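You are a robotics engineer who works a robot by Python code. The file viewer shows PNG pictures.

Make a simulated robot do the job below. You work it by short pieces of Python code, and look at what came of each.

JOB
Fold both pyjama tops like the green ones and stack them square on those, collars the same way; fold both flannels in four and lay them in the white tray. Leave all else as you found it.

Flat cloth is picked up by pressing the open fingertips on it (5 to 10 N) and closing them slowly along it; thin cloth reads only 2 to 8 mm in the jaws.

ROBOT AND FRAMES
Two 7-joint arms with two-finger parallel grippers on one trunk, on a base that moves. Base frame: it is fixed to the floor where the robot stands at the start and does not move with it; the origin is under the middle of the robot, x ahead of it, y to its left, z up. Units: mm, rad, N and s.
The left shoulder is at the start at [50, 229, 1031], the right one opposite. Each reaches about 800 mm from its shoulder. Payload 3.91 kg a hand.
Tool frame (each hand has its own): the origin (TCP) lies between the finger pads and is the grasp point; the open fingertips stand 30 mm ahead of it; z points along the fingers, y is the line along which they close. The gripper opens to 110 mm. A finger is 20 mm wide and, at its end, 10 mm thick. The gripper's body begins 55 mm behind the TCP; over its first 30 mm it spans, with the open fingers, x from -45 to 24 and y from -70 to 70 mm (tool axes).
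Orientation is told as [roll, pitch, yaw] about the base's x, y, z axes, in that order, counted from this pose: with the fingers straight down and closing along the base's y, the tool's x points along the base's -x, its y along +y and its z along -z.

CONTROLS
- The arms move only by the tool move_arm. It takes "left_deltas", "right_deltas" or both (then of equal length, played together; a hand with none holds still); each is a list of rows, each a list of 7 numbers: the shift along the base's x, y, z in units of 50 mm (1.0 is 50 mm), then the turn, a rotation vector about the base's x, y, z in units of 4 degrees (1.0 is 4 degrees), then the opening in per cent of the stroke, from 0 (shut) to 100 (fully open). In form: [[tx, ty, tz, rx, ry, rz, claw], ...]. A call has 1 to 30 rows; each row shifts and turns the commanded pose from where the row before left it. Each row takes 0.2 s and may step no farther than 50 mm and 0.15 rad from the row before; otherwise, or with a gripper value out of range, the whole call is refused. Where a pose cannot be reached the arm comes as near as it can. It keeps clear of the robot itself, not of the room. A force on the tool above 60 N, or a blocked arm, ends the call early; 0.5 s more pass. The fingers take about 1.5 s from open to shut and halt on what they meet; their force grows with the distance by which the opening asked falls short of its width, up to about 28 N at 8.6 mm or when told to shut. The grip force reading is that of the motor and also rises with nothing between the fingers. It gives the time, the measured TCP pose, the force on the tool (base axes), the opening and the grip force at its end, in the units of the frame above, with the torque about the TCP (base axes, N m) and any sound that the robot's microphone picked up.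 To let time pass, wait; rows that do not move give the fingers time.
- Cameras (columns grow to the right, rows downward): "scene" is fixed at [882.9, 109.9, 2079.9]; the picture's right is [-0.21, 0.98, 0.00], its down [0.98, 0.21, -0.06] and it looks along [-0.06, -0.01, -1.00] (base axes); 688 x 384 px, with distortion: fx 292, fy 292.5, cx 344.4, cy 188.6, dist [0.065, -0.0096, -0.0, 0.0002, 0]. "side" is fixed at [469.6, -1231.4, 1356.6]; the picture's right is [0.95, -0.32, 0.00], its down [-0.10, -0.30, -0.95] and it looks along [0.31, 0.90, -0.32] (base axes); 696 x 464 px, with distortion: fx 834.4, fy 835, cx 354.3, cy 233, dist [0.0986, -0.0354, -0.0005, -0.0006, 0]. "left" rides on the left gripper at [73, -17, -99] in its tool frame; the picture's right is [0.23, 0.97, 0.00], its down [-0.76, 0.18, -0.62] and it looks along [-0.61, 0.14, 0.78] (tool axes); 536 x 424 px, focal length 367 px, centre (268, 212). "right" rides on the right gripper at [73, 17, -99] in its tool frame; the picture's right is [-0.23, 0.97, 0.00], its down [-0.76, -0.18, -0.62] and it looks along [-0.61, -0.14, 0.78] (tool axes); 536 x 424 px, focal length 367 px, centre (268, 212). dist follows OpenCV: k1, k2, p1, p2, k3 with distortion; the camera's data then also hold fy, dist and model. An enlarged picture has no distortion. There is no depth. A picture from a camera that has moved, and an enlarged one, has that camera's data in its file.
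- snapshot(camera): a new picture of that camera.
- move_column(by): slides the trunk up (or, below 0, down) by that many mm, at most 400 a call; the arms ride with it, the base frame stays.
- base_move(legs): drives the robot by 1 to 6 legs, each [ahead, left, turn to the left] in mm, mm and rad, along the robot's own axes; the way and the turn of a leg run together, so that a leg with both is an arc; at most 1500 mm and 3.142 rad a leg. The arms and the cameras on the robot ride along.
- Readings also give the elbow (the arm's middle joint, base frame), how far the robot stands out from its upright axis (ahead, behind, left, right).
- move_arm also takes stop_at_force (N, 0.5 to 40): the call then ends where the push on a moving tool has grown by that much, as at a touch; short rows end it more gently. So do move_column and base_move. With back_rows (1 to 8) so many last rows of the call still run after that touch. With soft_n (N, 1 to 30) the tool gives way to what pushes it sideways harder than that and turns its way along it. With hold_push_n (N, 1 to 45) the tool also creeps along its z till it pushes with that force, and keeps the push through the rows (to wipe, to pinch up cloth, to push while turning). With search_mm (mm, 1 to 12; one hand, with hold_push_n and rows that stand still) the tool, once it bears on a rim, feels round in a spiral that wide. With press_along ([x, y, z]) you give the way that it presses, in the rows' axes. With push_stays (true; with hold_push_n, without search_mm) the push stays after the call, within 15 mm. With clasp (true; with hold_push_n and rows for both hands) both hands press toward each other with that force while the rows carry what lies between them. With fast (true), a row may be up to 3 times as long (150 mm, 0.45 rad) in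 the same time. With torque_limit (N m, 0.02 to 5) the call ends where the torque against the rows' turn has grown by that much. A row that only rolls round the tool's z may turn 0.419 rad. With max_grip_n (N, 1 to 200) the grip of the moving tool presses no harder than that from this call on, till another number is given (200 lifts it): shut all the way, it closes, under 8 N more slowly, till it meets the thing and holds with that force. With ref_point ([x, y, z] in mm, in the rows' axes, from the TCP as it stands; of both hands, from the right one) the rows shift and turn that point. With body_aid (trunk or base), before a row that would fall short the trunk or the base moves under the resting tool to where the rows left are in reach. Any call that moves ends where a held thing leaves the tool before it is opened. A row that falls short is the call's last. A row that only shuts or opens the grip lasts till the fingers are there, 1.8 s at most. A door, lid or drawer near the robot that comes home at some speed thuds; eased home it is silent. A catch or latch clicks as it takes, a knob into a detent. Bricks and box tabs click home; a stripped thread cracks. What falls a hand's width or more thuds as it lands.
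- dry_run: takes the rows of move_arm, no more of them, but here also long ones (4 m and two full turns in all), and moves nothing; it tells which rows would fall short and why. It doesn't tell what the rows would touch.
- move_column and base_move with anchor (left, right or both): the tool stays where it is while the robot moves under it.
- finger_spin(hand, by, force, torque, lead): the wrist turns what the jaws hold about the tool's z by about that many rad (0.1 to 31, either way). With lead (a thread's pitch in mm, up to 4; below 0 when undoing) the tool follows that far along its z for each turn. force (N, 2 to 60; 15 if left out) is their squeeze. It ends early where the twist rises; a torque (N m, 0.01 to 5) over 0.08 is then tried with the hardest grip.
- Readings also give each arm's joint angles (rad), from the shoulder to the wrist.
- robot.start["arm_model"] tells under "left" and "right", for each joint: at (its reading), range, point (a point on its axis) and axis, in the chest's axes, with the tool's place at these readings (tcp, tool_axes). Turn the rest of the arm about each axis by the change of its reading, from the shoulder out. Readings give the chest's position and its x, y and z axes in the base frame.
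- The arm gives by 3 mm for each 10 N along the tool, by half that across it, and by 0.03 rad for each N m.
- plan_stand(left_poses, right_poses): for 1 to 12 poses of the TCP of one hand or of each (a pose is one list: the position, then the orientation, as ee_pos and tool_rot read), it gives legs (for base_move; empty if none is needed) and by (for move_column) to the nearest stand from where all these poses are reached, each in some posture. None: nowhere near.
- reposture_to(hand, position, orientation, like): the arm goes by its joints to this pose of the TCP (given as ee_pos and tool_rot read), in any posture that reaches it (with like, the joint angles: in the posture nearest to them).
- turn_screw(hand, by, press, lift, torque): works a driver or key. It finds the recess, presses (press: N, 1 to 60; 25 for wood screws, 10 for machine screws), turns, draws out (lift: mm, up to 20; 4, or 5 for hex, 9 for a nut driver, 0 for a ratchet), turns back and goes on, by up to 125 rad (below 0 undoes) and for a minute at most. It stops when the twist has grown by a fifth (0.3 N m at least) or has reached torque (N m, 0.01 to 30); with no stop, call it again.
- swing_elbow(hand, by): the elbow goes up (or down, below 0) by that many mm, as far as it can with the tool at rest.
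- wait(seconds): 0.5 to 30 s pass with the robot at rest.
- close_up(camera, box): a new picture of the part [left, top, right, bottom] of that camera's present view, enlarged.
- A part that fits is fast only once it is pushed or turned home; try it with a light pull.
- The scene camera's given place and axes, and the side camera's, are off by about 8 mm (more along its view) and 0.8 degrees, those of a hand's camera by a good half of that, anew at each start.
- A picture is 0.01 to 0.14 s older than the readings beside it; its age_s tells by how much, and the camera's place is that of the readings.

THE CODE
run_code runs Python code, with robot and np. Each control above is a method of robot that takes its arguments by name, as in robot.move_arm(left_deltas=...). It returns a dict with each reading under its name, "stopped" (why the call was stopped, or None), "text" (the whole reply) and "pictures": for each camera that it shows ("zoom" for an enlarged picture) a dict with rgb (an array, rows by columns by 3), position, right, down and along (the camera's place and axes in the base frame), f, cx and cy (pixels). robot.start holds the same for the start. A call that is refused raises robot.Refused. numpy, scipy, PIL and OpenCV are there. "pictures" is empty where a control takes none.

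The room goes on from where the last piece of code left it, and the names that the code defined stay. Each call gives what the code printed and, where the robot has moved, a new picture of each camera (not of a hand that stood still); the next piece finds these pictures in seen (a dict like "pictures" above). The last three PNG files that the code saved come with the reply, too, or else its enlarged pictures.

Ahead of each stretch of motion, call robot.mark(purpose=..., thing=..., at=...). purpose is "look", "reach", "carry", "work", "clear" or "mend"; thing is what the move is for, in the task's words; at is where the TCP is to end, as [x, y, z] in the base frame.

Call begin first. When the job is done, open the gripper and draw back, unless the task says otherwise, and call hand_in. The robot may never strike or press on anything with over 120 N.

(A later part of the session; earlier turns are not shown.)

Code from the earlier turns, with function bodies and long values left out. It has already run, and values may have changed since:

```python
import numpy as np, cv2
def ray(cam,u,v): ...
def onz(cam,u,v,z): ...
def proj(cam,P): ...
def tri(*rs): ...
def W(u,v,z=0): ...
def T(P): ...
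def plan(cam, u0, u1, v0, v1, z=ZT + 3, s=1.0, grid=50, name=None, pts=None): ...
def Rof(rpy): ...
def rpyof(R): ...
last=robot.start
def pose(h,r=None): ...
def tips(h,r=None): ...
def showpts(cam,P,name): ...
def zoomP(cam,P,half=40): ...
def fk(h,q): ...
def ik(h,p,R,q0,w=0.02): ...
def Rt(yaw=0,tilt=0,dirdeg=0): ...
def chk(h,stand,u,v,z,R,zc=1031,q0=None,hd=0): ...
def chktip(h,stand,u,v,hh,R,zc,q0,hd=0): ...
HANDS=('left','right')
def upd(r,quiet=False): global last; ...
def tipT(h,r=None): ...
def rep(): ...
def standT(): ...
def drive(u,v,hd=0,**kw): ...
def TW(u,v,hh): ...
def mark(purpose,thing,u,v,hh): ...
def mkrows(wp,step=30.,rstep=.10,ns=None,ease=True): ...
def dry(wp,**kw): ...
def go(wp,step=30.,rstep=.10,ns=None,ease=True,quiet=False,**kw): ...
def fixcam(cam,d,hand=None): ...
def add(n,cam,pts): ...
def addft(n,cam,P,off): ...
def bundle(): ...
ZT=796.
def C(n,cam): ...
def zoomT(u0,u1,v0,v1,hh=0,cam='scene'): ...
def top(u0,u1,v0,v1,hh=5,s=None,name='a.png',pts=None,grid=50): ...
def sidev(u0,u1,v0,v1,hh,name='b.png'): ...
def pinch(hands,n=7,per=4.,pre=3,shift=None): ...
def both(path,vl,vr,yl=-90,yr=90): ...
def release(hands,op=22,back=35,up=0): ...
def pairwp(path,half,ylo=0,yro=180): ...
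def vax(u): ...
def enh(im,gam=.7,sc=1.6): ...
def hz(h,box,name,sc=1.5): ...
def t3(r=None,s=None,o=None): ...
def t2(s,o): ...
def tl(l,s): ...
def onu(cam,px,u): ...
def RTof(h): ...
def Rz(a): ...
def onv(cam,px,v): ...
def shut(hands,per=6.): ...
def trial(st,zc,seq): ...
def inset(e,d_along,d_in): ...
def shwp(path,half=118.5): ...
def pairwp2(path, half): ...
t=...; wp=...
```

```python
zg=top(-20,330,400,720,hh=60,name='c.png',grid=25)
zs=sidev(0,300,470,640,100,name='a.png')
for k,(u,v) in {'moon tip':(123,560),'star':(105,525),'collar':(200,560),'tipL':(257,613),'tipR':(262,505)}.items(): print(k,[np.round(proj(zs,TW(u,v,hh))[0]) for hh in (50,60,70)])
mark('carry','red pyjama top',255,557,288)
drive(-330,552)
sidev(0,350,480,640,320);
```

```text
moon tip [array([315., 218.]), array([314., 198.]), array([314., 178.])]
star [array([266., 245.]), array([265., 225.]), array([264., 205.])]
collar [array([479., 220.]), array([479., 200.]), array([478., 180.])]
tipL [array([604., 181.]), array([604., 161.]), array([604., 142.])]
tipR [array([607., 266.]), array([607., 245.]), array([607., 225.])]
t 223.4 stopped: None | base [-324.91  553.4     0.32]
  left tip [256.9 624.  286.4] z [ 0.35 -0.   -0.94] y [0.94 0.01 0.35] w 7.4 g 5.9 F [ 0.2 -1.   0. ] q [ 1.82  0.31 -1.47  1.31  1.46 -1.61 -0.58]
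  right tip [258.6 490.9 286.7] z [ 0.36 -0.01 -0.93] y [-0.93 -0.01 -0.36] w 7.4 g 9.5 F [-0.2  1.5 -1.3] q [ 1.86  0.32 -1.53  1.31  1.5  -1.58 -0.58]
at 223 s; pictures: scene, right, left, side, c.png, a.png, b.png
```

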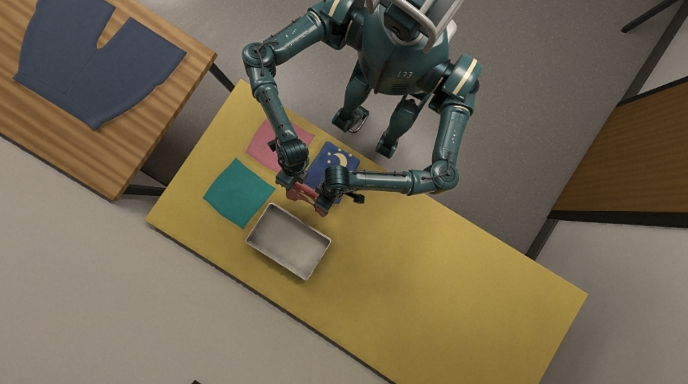

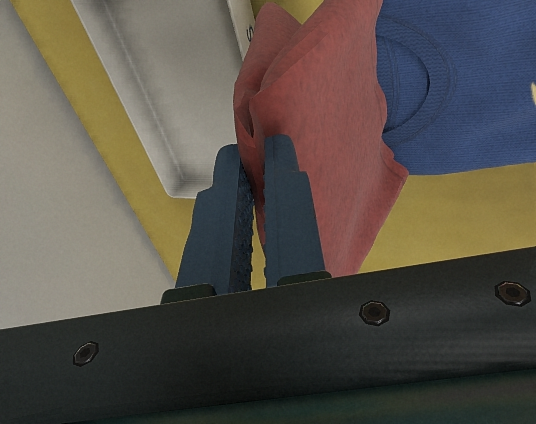

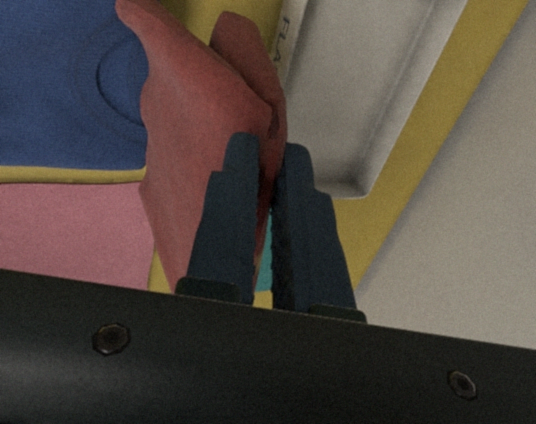

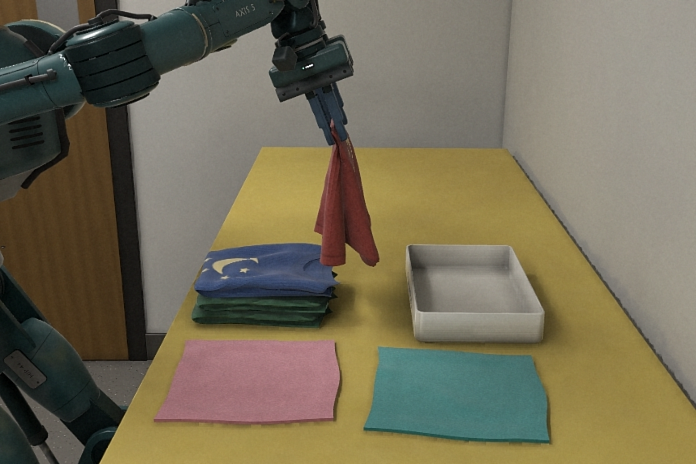

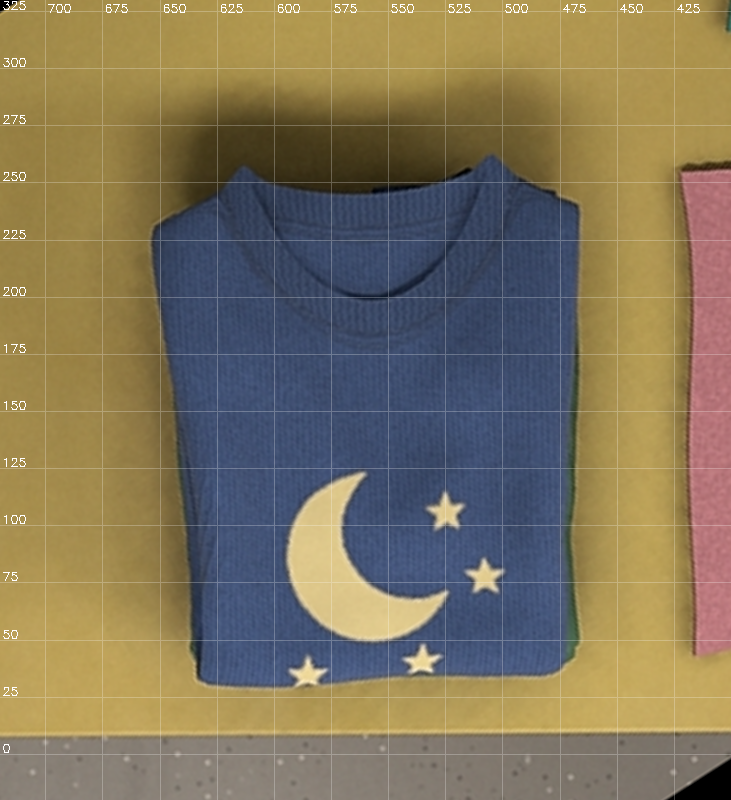

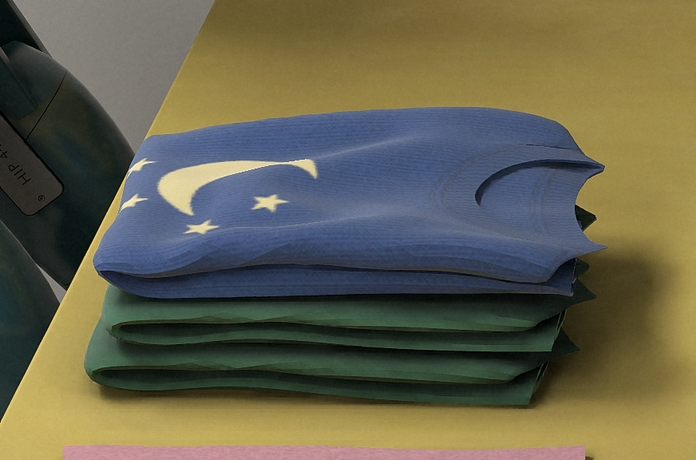

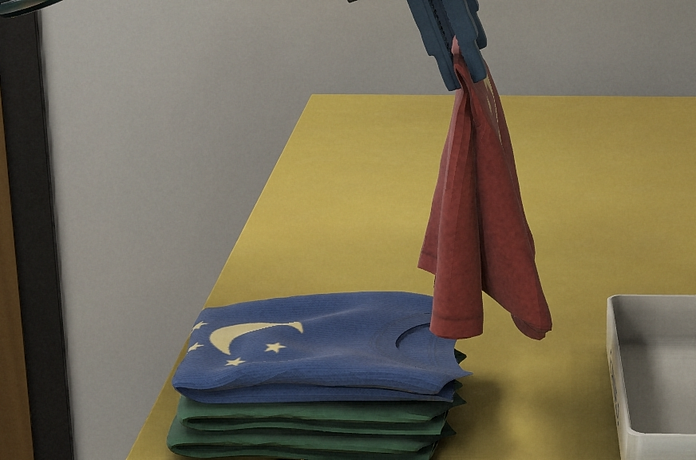

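```python
mark('carry','red pyjama top',52,551,78)
path=[(270,268,22),(246,234,24),(152,155,32),(86,102,37),(54,80,38)]
wp=pairwp([(u,vax(u),hh,-88.8,t) for u,hh,t in path],66.3)
t=dry(wp,step=18)
if 'every row is in reach' in t:
    go(wp,step=18)
    top(-20,330,400,720,hh=80,name='a.png',grid=25)
    sidev(0,300,470,640,130);
```

```text
19 rows: every row is in reach
t 227.7 stopped: None | base [-324.94  553.18    0.32]
  left tip [ 52.6 617.2  80.1] z [ 0.62  0.01 -0.79] y [0.79 0.02 0.62] w 7.4 g 6.2 F [ 0.6 -0.8  0.2] q [ 1.47  0.43 -1.85  2.35  0.66 -1.68  0.42]
  right tip [ 55.4 484.7  79.9] z [ 0.61  0.02 -0.79] y [-0.79 -0.02 -0.61] w 7.4 g 10.1 F [ 0.3  2.  -0.6] q [ 1.52  0.48 -1.9   2.38  0.67 -1.61  0.4 ]
  > left joints allow a turn about the tool's z of: [4.189, -3.316]
  > right joints allow a turn about the tool's z of: [4.014, -4.189]
at 228 s; pictures: scene, right, left, side, a.png, b.png
```

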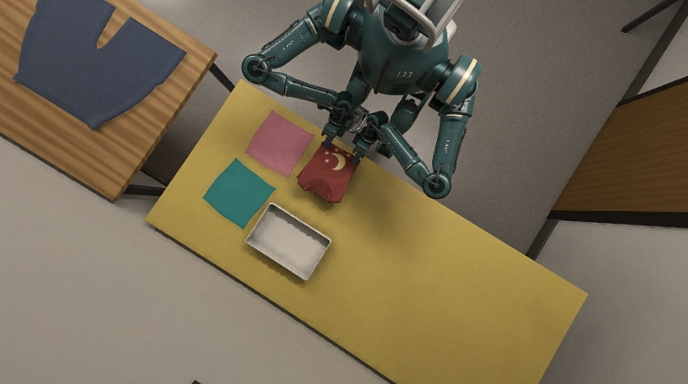

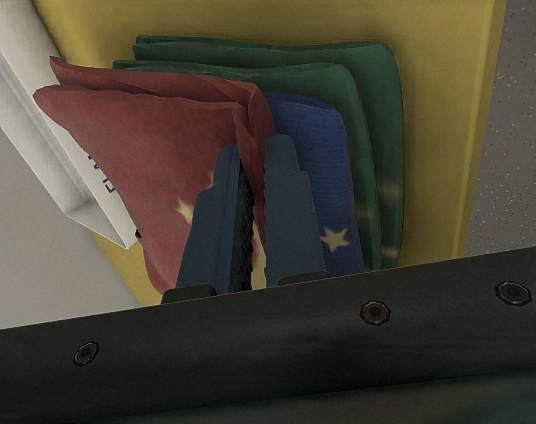

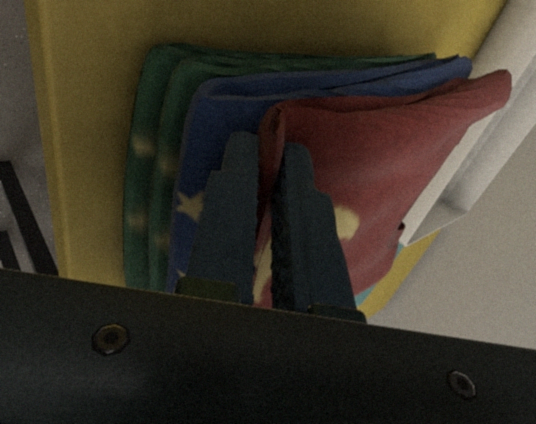

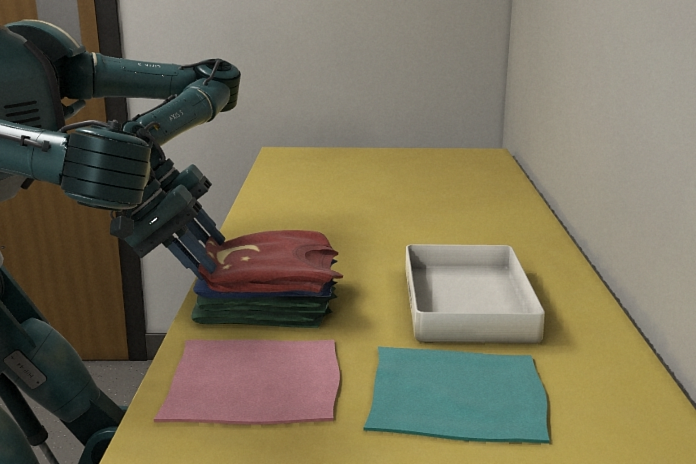

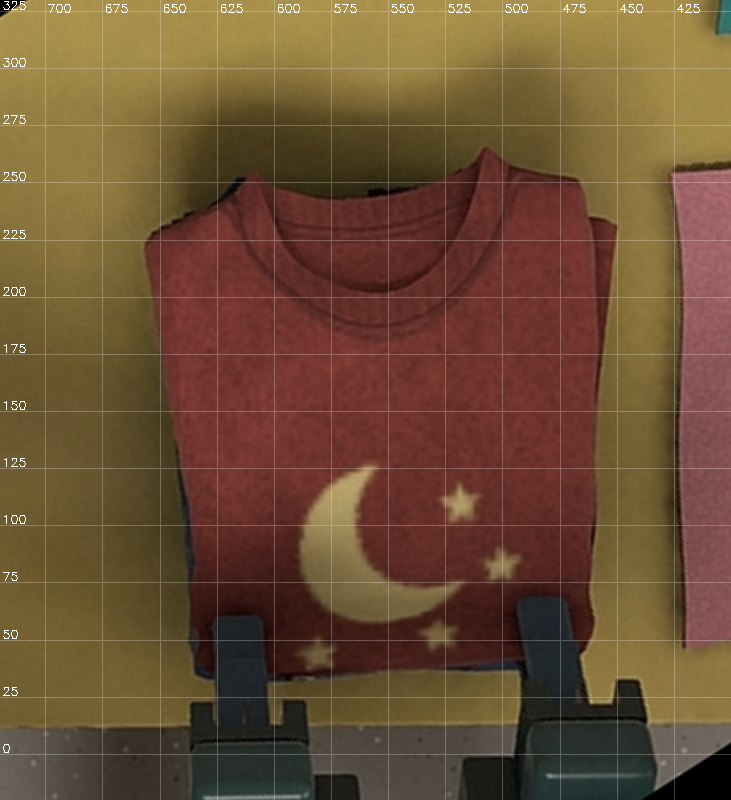

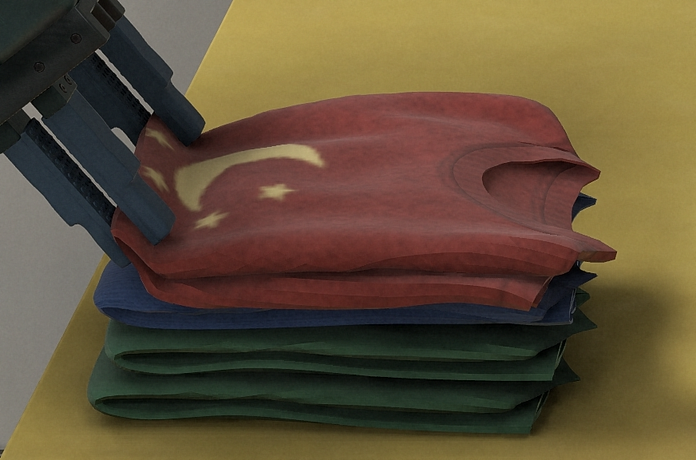

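```python
go({'left':[(52,619.5,78,Rt(-90,37),0)],'right':[(51,487.5,78,Rt(90,37),0)]},step=5,quiet=True)
mark('clear','red pyjama top',60,551,180)
wp=release(HANDS,op=26,back=26)
for h,y,v in (('left',-90,624),('right',90,480)):
    a=wp[h][0];wp[h]=[(a[0],a[1],a[2],Rt(y,32),26),(42,v,135,Rt(y,18),36),(90,v+(50 if h=='left' else -70),175,Rt(y,4),44)]
t=dry(wp,step=24)
if 'every row is in reach' in t:
    go(wp,step=24)
    top(-20,330,400,720,hh=82,name='a.png',grid=25)
    sidev(0,300,470,640,130);
```

```text
9 rows: every row is in reach
t 232.1 stopped: None | base [-324.94  553.18    0.32]
  left tip [ 89.3 673.5 175.4] z [ 0.07  0.   -1.  ] y [ 1.   -0.    0.07] w 44.5 g 0.1 F [-0.2 -0.1  0. ] q [ 1.62  0.65 -1.46  1.96  1.59 -1.67 -0.26]
  right tip [ 89.3 409.7 175. ] z [ 0.07 -0.   -1.  ] y [-1.    0.01 -0.07] w 42.8 g 0.1 F [-0.2  0.2  0. ] q [ 1.66  0.75 -1.51  2.    1.62 -1.63 -0.3 ]
  > left joints allow a turn about the tool's z of: [2.618, -3.142]
  > right joints allow a turn about the tool's z of: [3.316, -2.618]
at 232 s; pictures: scene, right, left, side, a.png, b.png
```

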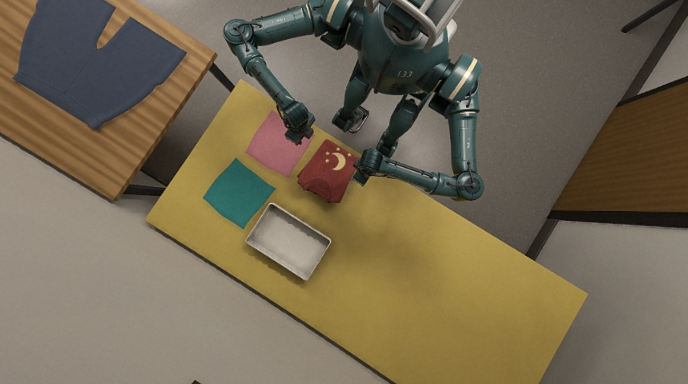

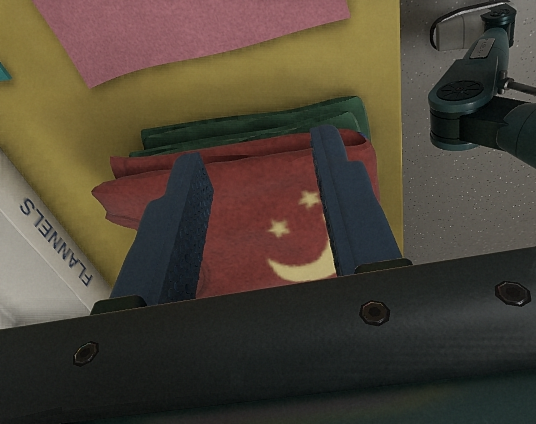

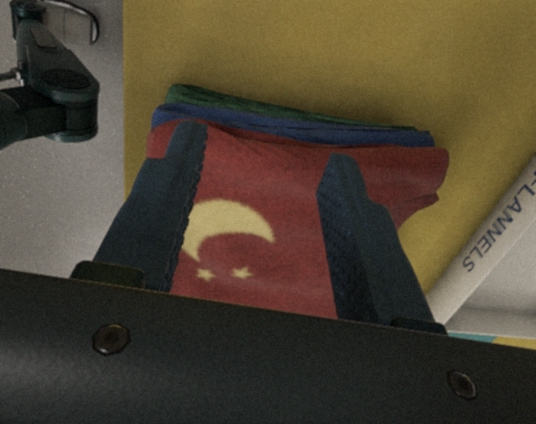

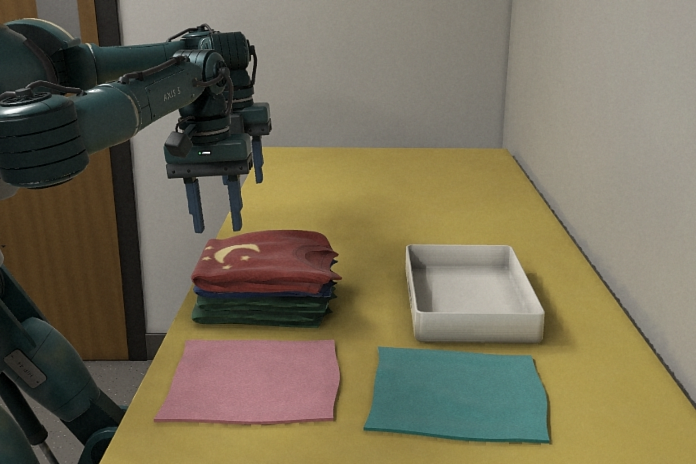

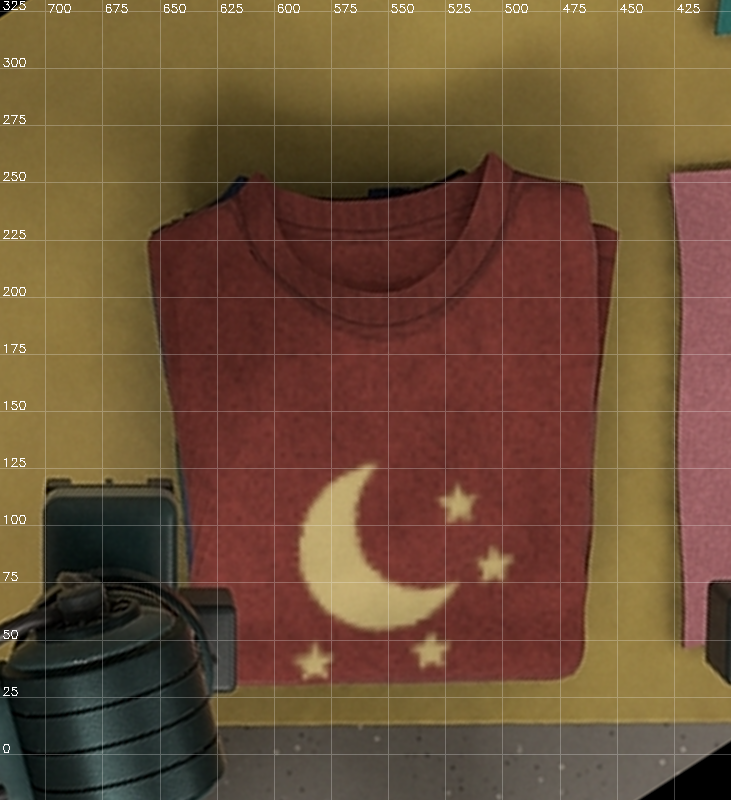

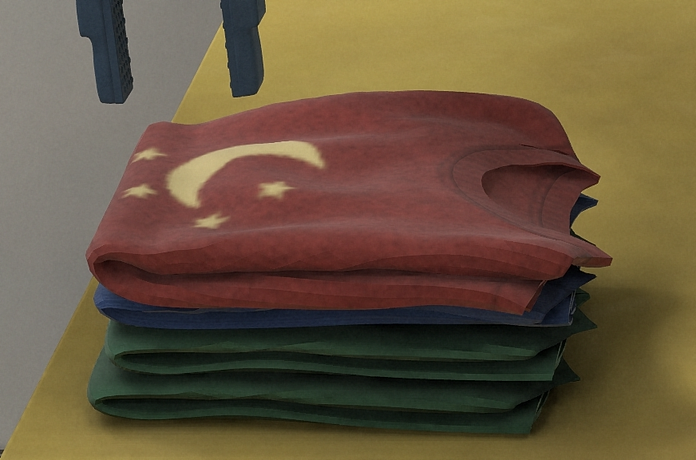

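```python
mark('reach','pink flannel',149,298,0)
drive(-200,300)
zt=top(0,620,100,740,name='a.png')
wp={'left':[(160,385,90,Rt(-88.5),46),(146,386,22,Rt(-88.5),46)],'right':[(165,195,90,Rt(91.5),46),(152,208,22,Rt(91.5),46)]}
t=dry(wp,step=36)
if 'every row is in reach' in t:
    go(wp,step=36)
    sidev(20,280,190,420,150);
```

```text
t 235.2 stopped: None | base [-201.14  303.94    0.38]
  left tip [213.8 421.3 175.3] z [ 0.07  0.   -1.  ] y [1.   0.   0.07] w 44.5 g 0.0 F [ 0.3 -0.1  0.1] q [ 1.62  0.65 -1.46  1.96  1.59 -1.67 -0.26]
  right tip [214.7 157.9 174.8] z [ 0.07 -0.   -1.  ] y [-1.    0.   -0.07] w 42.8 g 0.2 F [ 0.1  0.1 -0.4] q [ 1.66  0.75 -1.51  2.    1.62 -1.63 -0.3 ]
6 rows: every row is in reach
t 236.8 stopped: None | base [-201.07  303.75    0.38]
  left tip [146.3 385.7  21.8] z [-0. -0. -1.] y [ 1.    0.03 -0.  ] w 44.5 g 0.1 F [0.4 0.1 0.4] q [ 1.33  0.56 -1.66  2.06  1.28 -1.47 -0.04]
  right tip [152.4 208.2  22.1] z [ 0.  0. -1.] y [-1.   -0.03 -0.  ] w 45.8 g 0.1 F [0.  0.  0.2] q [ 1.38  0.61 -1.72  2.07  1.31 -1.42 -0.1 ]
  > left joints allow a turn about the tool's z of: [2.967, -3.316]
  > right joints allow a turn about the tool's z of: [3.142, -2.967]
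at 237 s; pictures: scene, right, left, side, a.png, b.png
```

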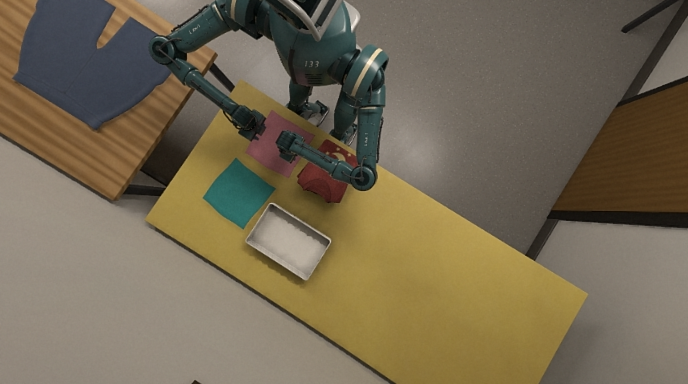

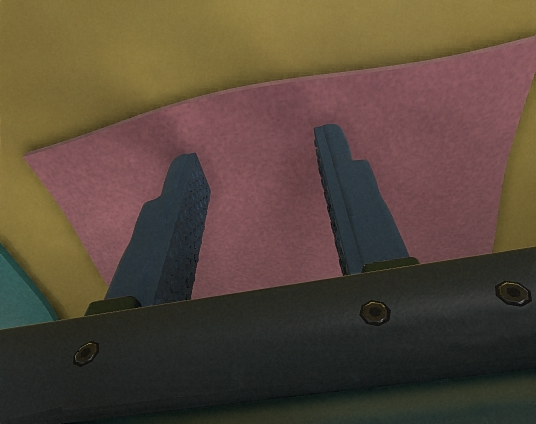

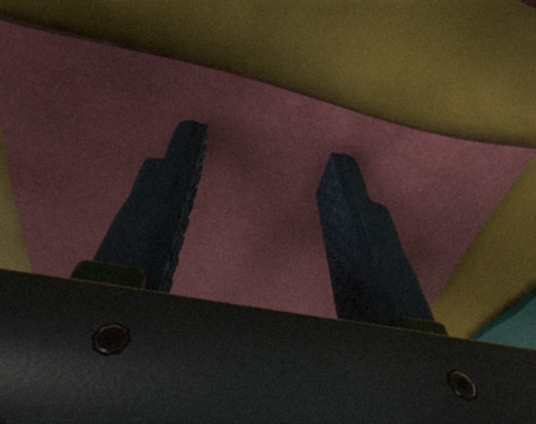

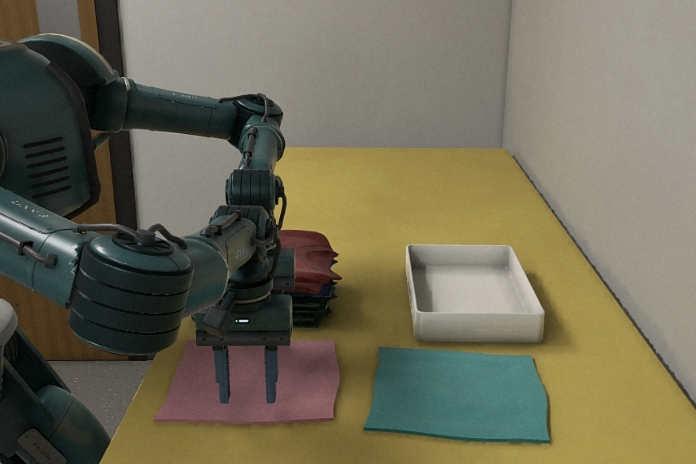

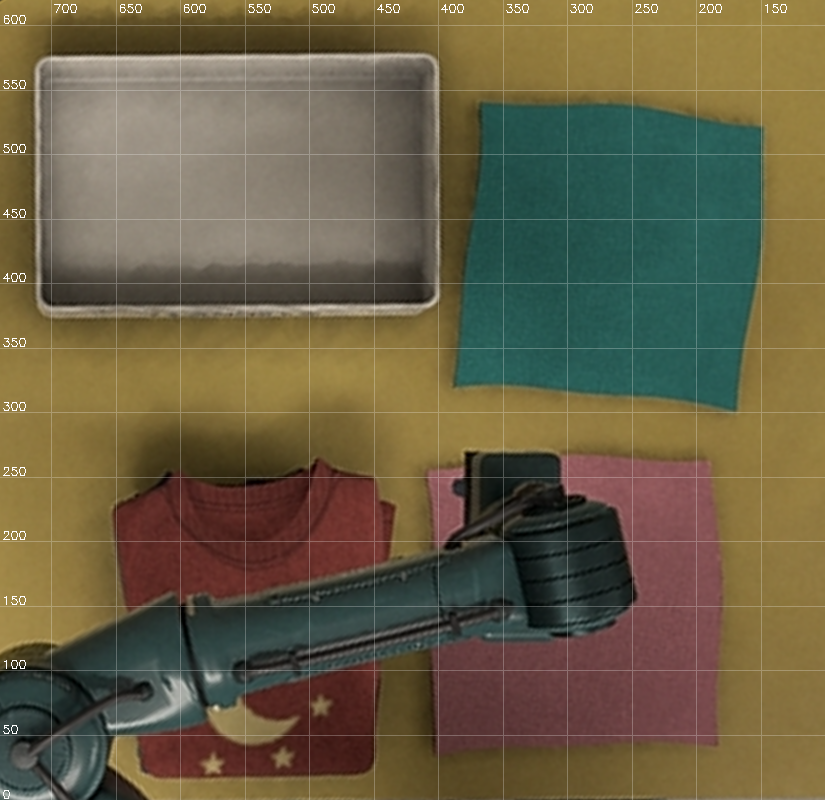

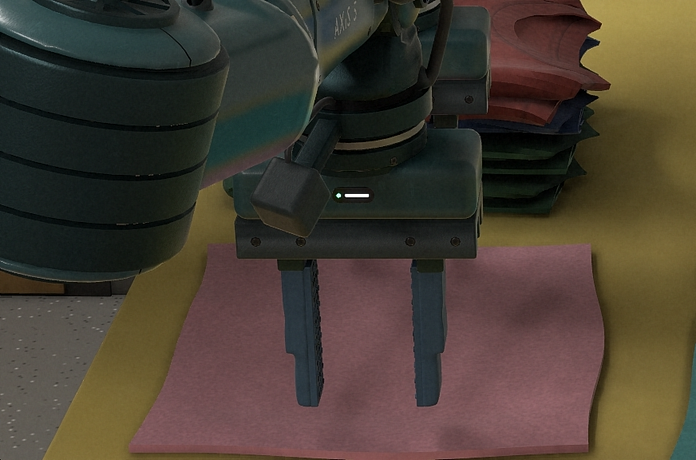

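```python
cr=C('right',seen['right']);cl=C('left',seen['left'])
print([T(onz(cr,*p,ZT+5)) for p in ((25,156),(540,37))],[T(onz(cl,*p,ZT+5)) for p in ((535,150),(-5,22))],last['left_elbow'],last['right_elbow'])
go({'left':[(147,386,7,None,46)],'right':[(153,208,7,None,46)]},quiet=True,ease=False,step=10)
pinch(HANDS,per=5.5,pre=2)
sidev(20,280,190,420,120);
```

```text
[array([263.66, 198.21, 801.  ]), array([ 40.29, 189.85, 801.  ])] [array([259.19, 414.77, 801.  ]), array([ 45.86, 407.48, 801.  ])] [764.9, 149.0, 1072.9] [505.9, -575.0, 1086.9]
t 245.9 stopped: None | base [-201.07  303.75    0.38]
  left tip [146.8 385.1   6.6] z [ 0.  0. -1.] y [1.   0.02 0.  ] w 6.1 g 6.2 F [-0.3 -0.2  6.8] q [ 1.32  0.56 -1.7   2.04  1.26 -1.44 -0.04]
  right tip [152.2 208.3   5.7] z [-0. -0. -1.] y [-1.   -0.03  0.  ] w 6.7 g 7.5 F [-1.3  0.7  6.9] q [ 1.35  0.6  -1.74  2.04  1.28 -1.4  -0.11]
  > left joints allow a turn about the tool's z of: [2.967, -3.316]
  > right joints allow a turn about the tool's z of: [3.491, -2.967]
at 246 s; pictures: scene, right, left, side, b.png
```

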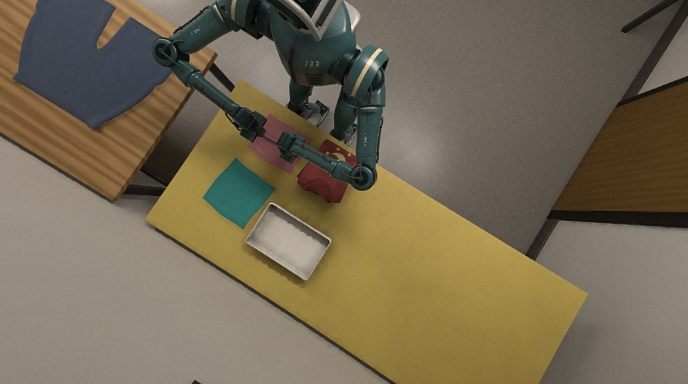

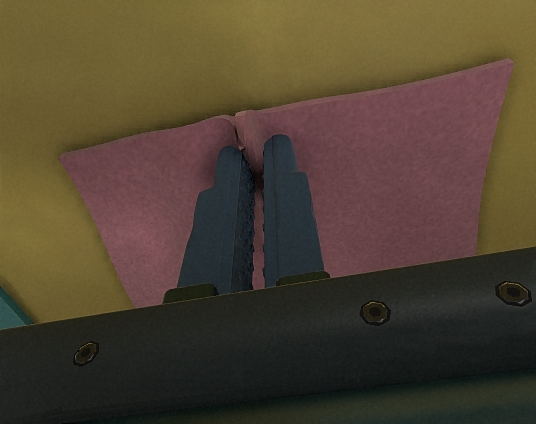

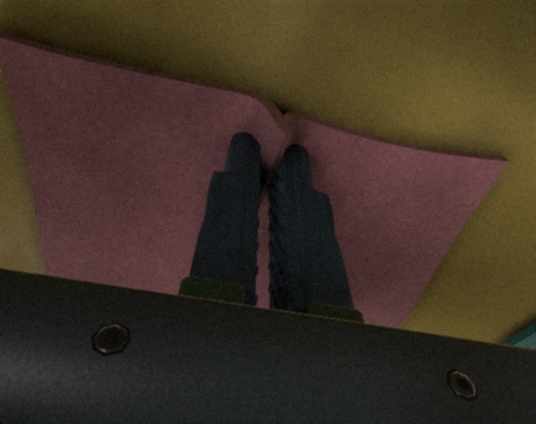

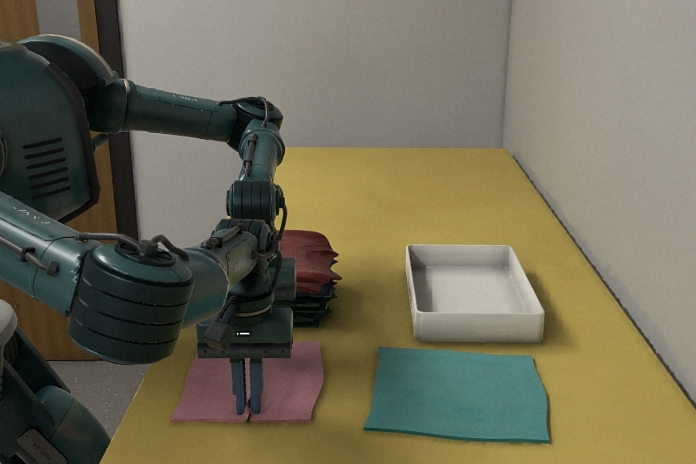

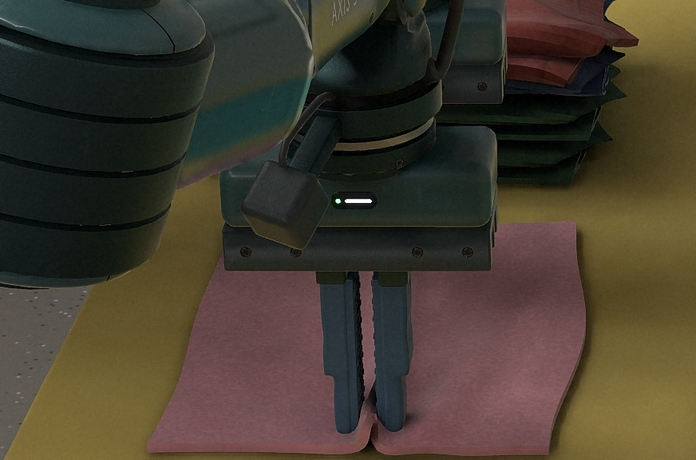

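```python
mark('work','pink flannel',255,245,108)
wp={'left':[(160,378,40,Rt(-89),None),(210,350,90,Rt(-90,6),None),(258,334,110,Rt(-90,12),None)],
    'right':[(164,200,40,Rt(91),None),(211,172,90,Rt(90,6),None),(258,156,110,Rt(90,12),None)]}
t=dry(wp,step=22)
if 'every row is in reach' in t:
    go(wp,step=22)
    sidev(130,380,140,360,160);
```

```text
9 rows: every row is in reach
t 248.1 stopped: None | base [-201.07  303.75    0.38]
  left tip [257.8 334.3 107.4] z [ 0.2  -0.   -0.98] y [0.98 0.   0.2 ] w 4.6 g 27.9 F [ 0.2 -2.   0. ] q [ 1.51  0.37 -1.56  1.78  1.31 -1.53 -0.17]
  right tip [258.9 155.2 107.5] z [ 0.21  0.01 -0.98] y [-0.98  0.01 -0.21] w 6.1 g 5.3 F [-0.2  2.4 -0.5] q [ 1.56  0.74 -1.62  1.96  1.34 -1.45 -0.32]
  > left joints allow a turn about the tool's z of: [2.793, -3.316]
  > right joints allow a turn about the tool's z of: [3.316, -2.618]
at 248 s; pictures: scene, right, left, side, b.png
```

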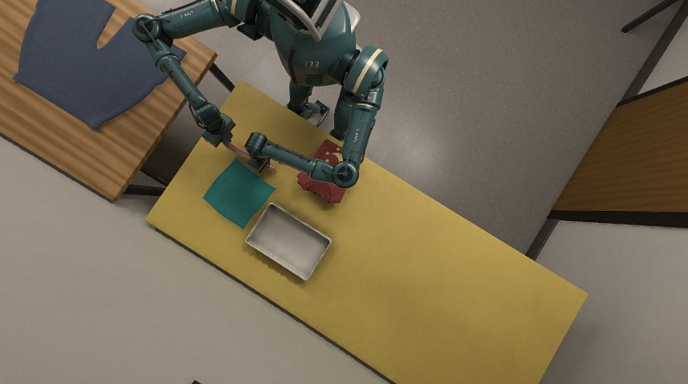

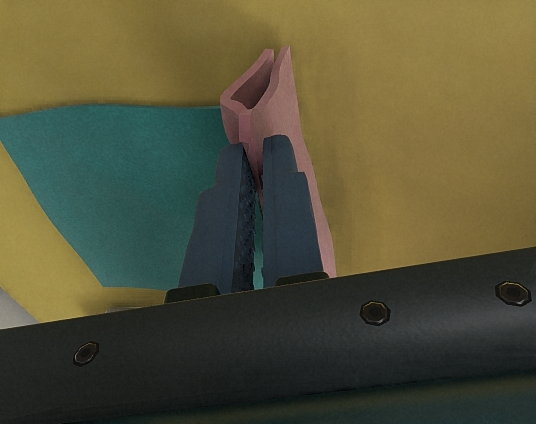

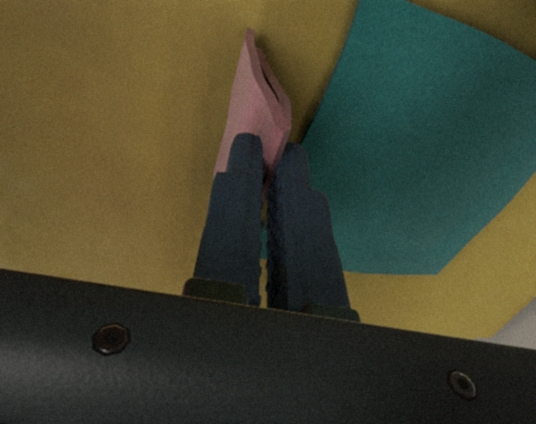

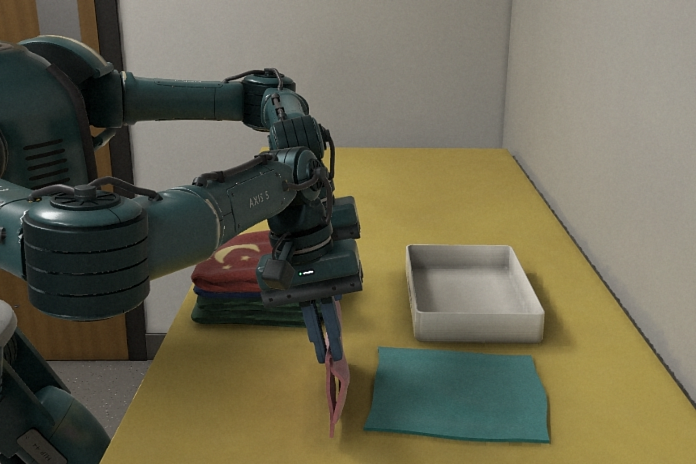

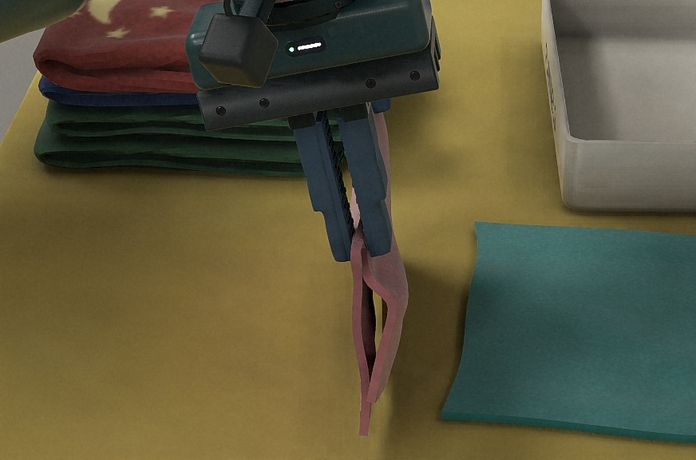

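```python
mark('work','pink flannel',150,245,17)
wp=both([(238,90,16),(200,58,25),(165,28,32),(146,17,34)],333.5,155.5)
t=dry(wp,step=16)
if 'every row is in reach' in t:
    go(wp,step=16)
    top(60,320,100,400,hh=8,name='a.png',grid=25)
    sidev(100,290,140,360,80);
```

```text
11 rows: every row is in reach
t 250.9 stopped: None | base [-201.07  303.75    0.38]
  left tip [145.9 333.7  15.8] z [ 0.56 -0.   -0.83] y [ 0.83 -0.    0.56] w 4.6 g 27.8 F [ 0.6 -1.6  0.1] q [ 1.31  0.3  -1.94  2.24  0.56 -1.67  0.48]
  right tip [145.8 155.9  16.8] z [ 0.56 -0.   -0.83] y [-0.83 -0.   -0.56] w 6.1 g 5.6 F [ 0.2  2.6 -0.6] q [ 1.23  0.8  -1.93  2.47  0.36 -1.55  0.26]
  > left joints allow a turn about the tool's z of: [3.316, -3.665]
  > right joints allow a turn about the tool's z of: [4.189, -3.84]
at 251 s; pictures: scene, right, left, side, a.png, b.png
```

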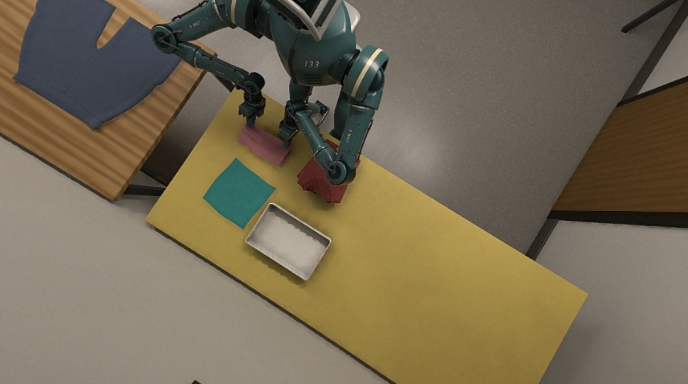

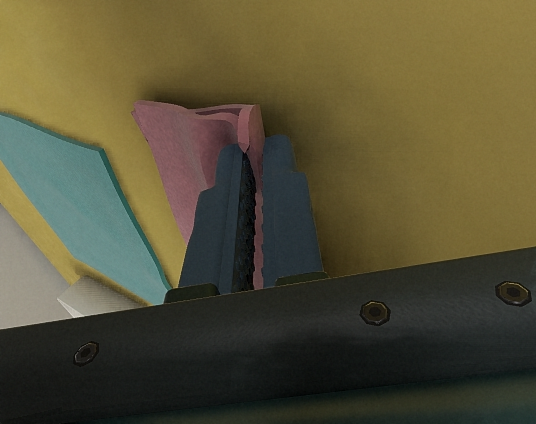

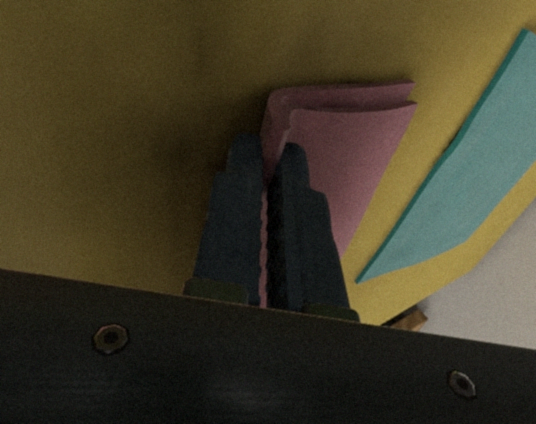

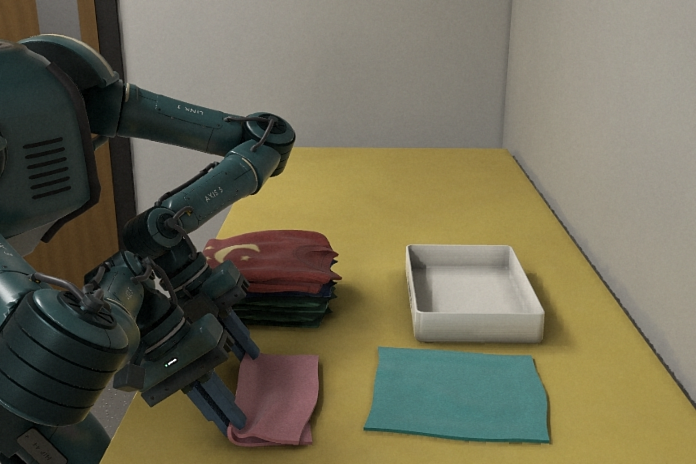

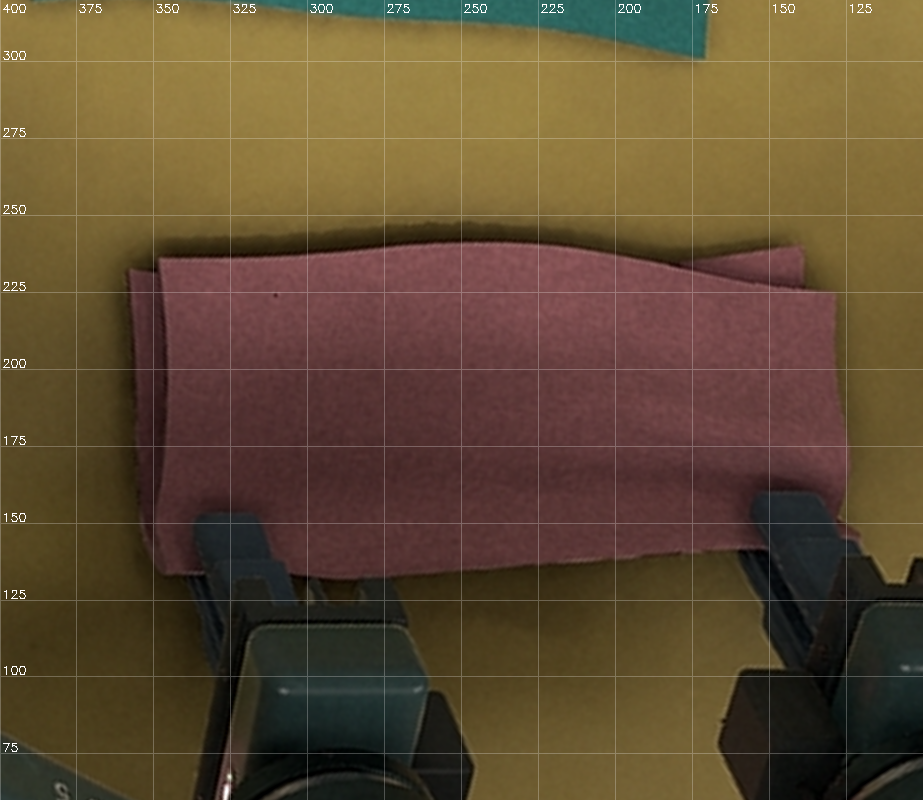

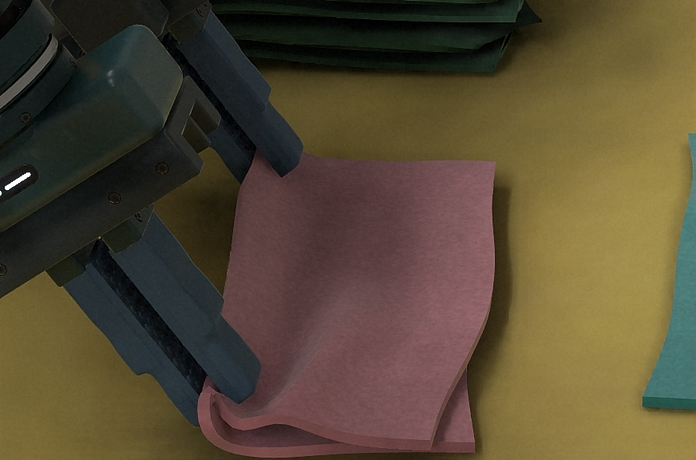

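```python
mark('clear','pink flannel',150,245,70)
wp=release(HANDS,op=24,back=20)
a=wp['left'][0];wp['left']=[(a[0],a[1],a[2],Rt(-90,27),24),(140,335,65,Rt(-80,15),32),(150,345,85,Rt(-60,6),40)]
a=wp['right'][0];wp['right']=[(a[0],a[1],a[2],Rt(90,27),24),(140,140,70,Rt(90,15),32),(200,70,100,Rt(90,4),44)]
t=dry(wp,step=28,rstep=.13)
if 'every row is in reach' in t:
    go(wp,step=28,rstep=.13)
    top(60,320,100,400,hh=8,name='a.png',grid=25)
    sidev(100,290,140,360,60);
```

```text
8 rows: every row is in reach
t 253.6 stopped: None | base [-201.07  303.75    0.38]
  left tip [150.3 345.   85.2] z [ 0.1  0.  -1. ] y [0.86 0.5  0.09] w 40.5 g 0.0 F [-0.   0.3  0.2] q [ 1.35  0.43 -1.49  2.09  1.29 -1.66  0.58]
  right tip [200.1  69.6  99.1] z [ 0.07  0.   -1.  ] y [-1.   -0.   -0.07] w 42.4 g 0.1 F [-0.3  0.2 -0.1] q [ 1.54  1.05 -1.63  2.11  1.46 -1.47 -0.49]
  > left joints allow a turn about the tool's z of: [3.665, -2.443]
  > right joints allow a turn about the tool's z of: [3.491, -2.443]
at 254 s; pictures: scene, right, left, side, a.png, b.png
```

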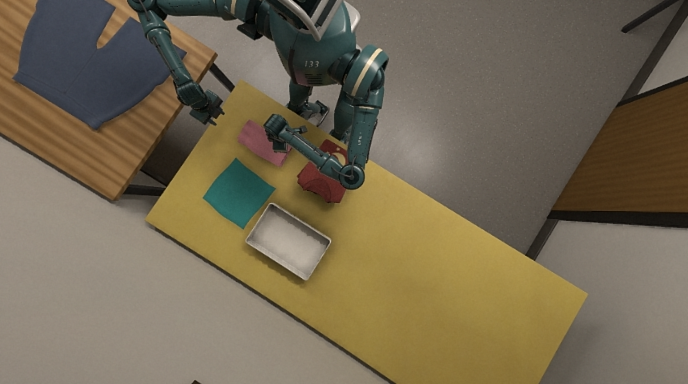

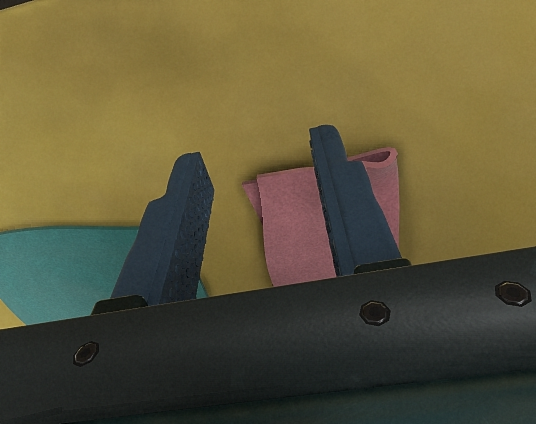

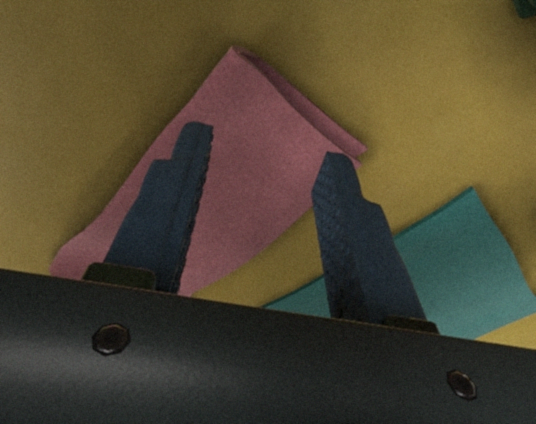

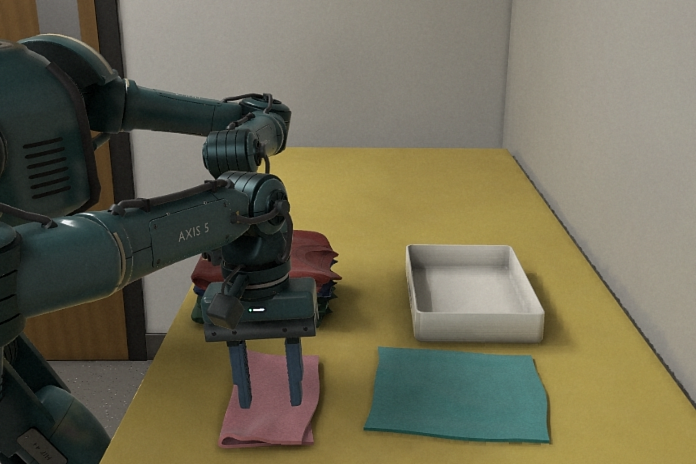

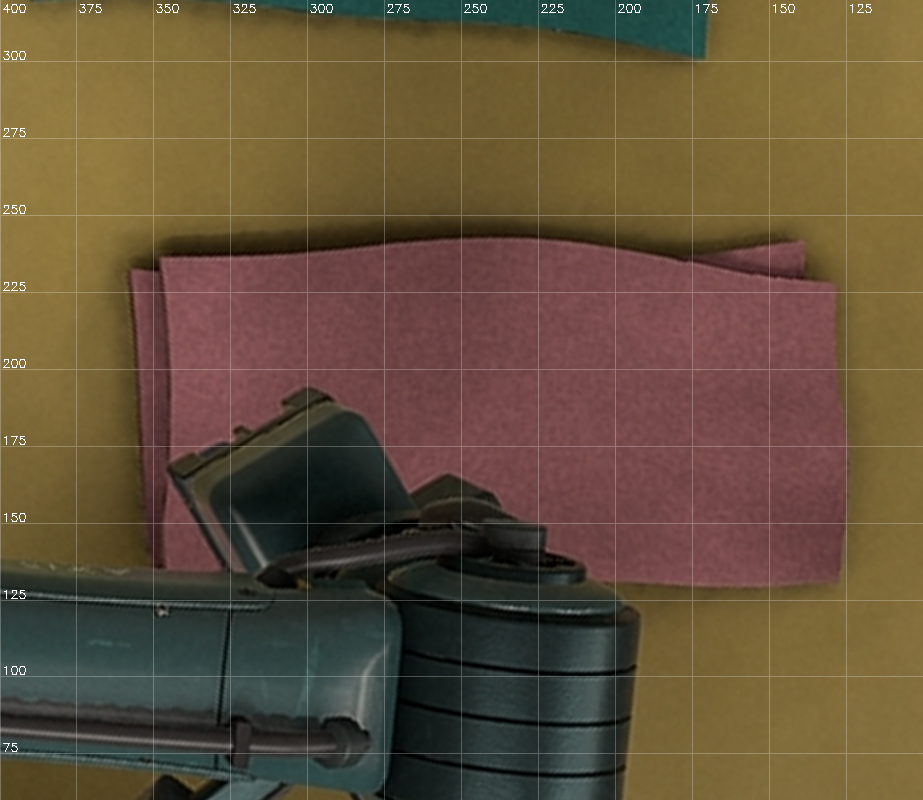

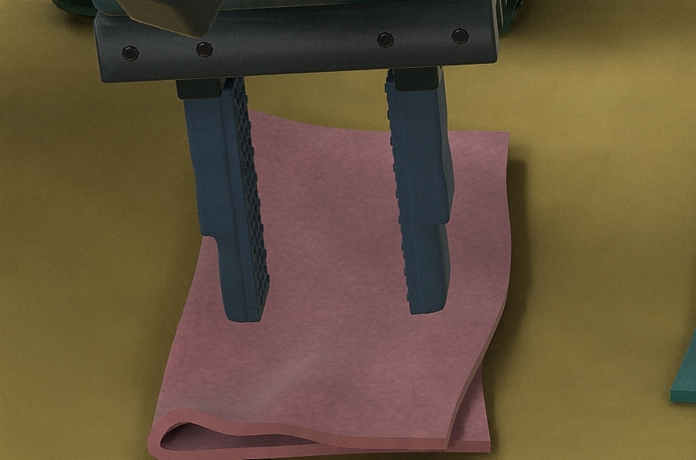

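```python
mark('reach','pink flannel',185,242,0)
wp={'left':[(176,262,55,Rt(-12,1),54),(185,242,24,Rt(-1),56),(185,242,10,Rt(-1),56)]}
t=dry(wp,step=30,rstep=.14)
if 'every row is in reach' in t:
    go(wp,step=30,rstep=.14,quiet=True)
    pinch(['left'],per=5.5,pre=2)
    top(60,320,100,400,hh=8,name='a.png',grid=25)
    sidev(100,290,140,360,60);
```

```text
9 rows: every row is in reach
t 259.0 stopped: None | base [-201.07  303.75    0.38]
  left tip [185.6 241.4  11.1] z [-0. -0. -1.] y [ 0.02  1.   -0.  ] w 8.0 g 23.3 F [0.8 0.2 7.4] q [ 1.18  0.08 -1.49  1.57  1.18 -1.61  1.44]
  right tip [199.4  70.2  99.5] z [ 0.07  0.   -1.  ] y [-1.   -0.   -0.07] w 42.4 g 0.1 F [0. 0. 0.] q [ 1.54  1.05 -1.63  2.12  1.46 -1.48 -0.49]
  > left joints allow a turn about the tool's z of: [4.538, -1.92]
at 259 s; pictures: scene, left, side, a.png, b.png
```

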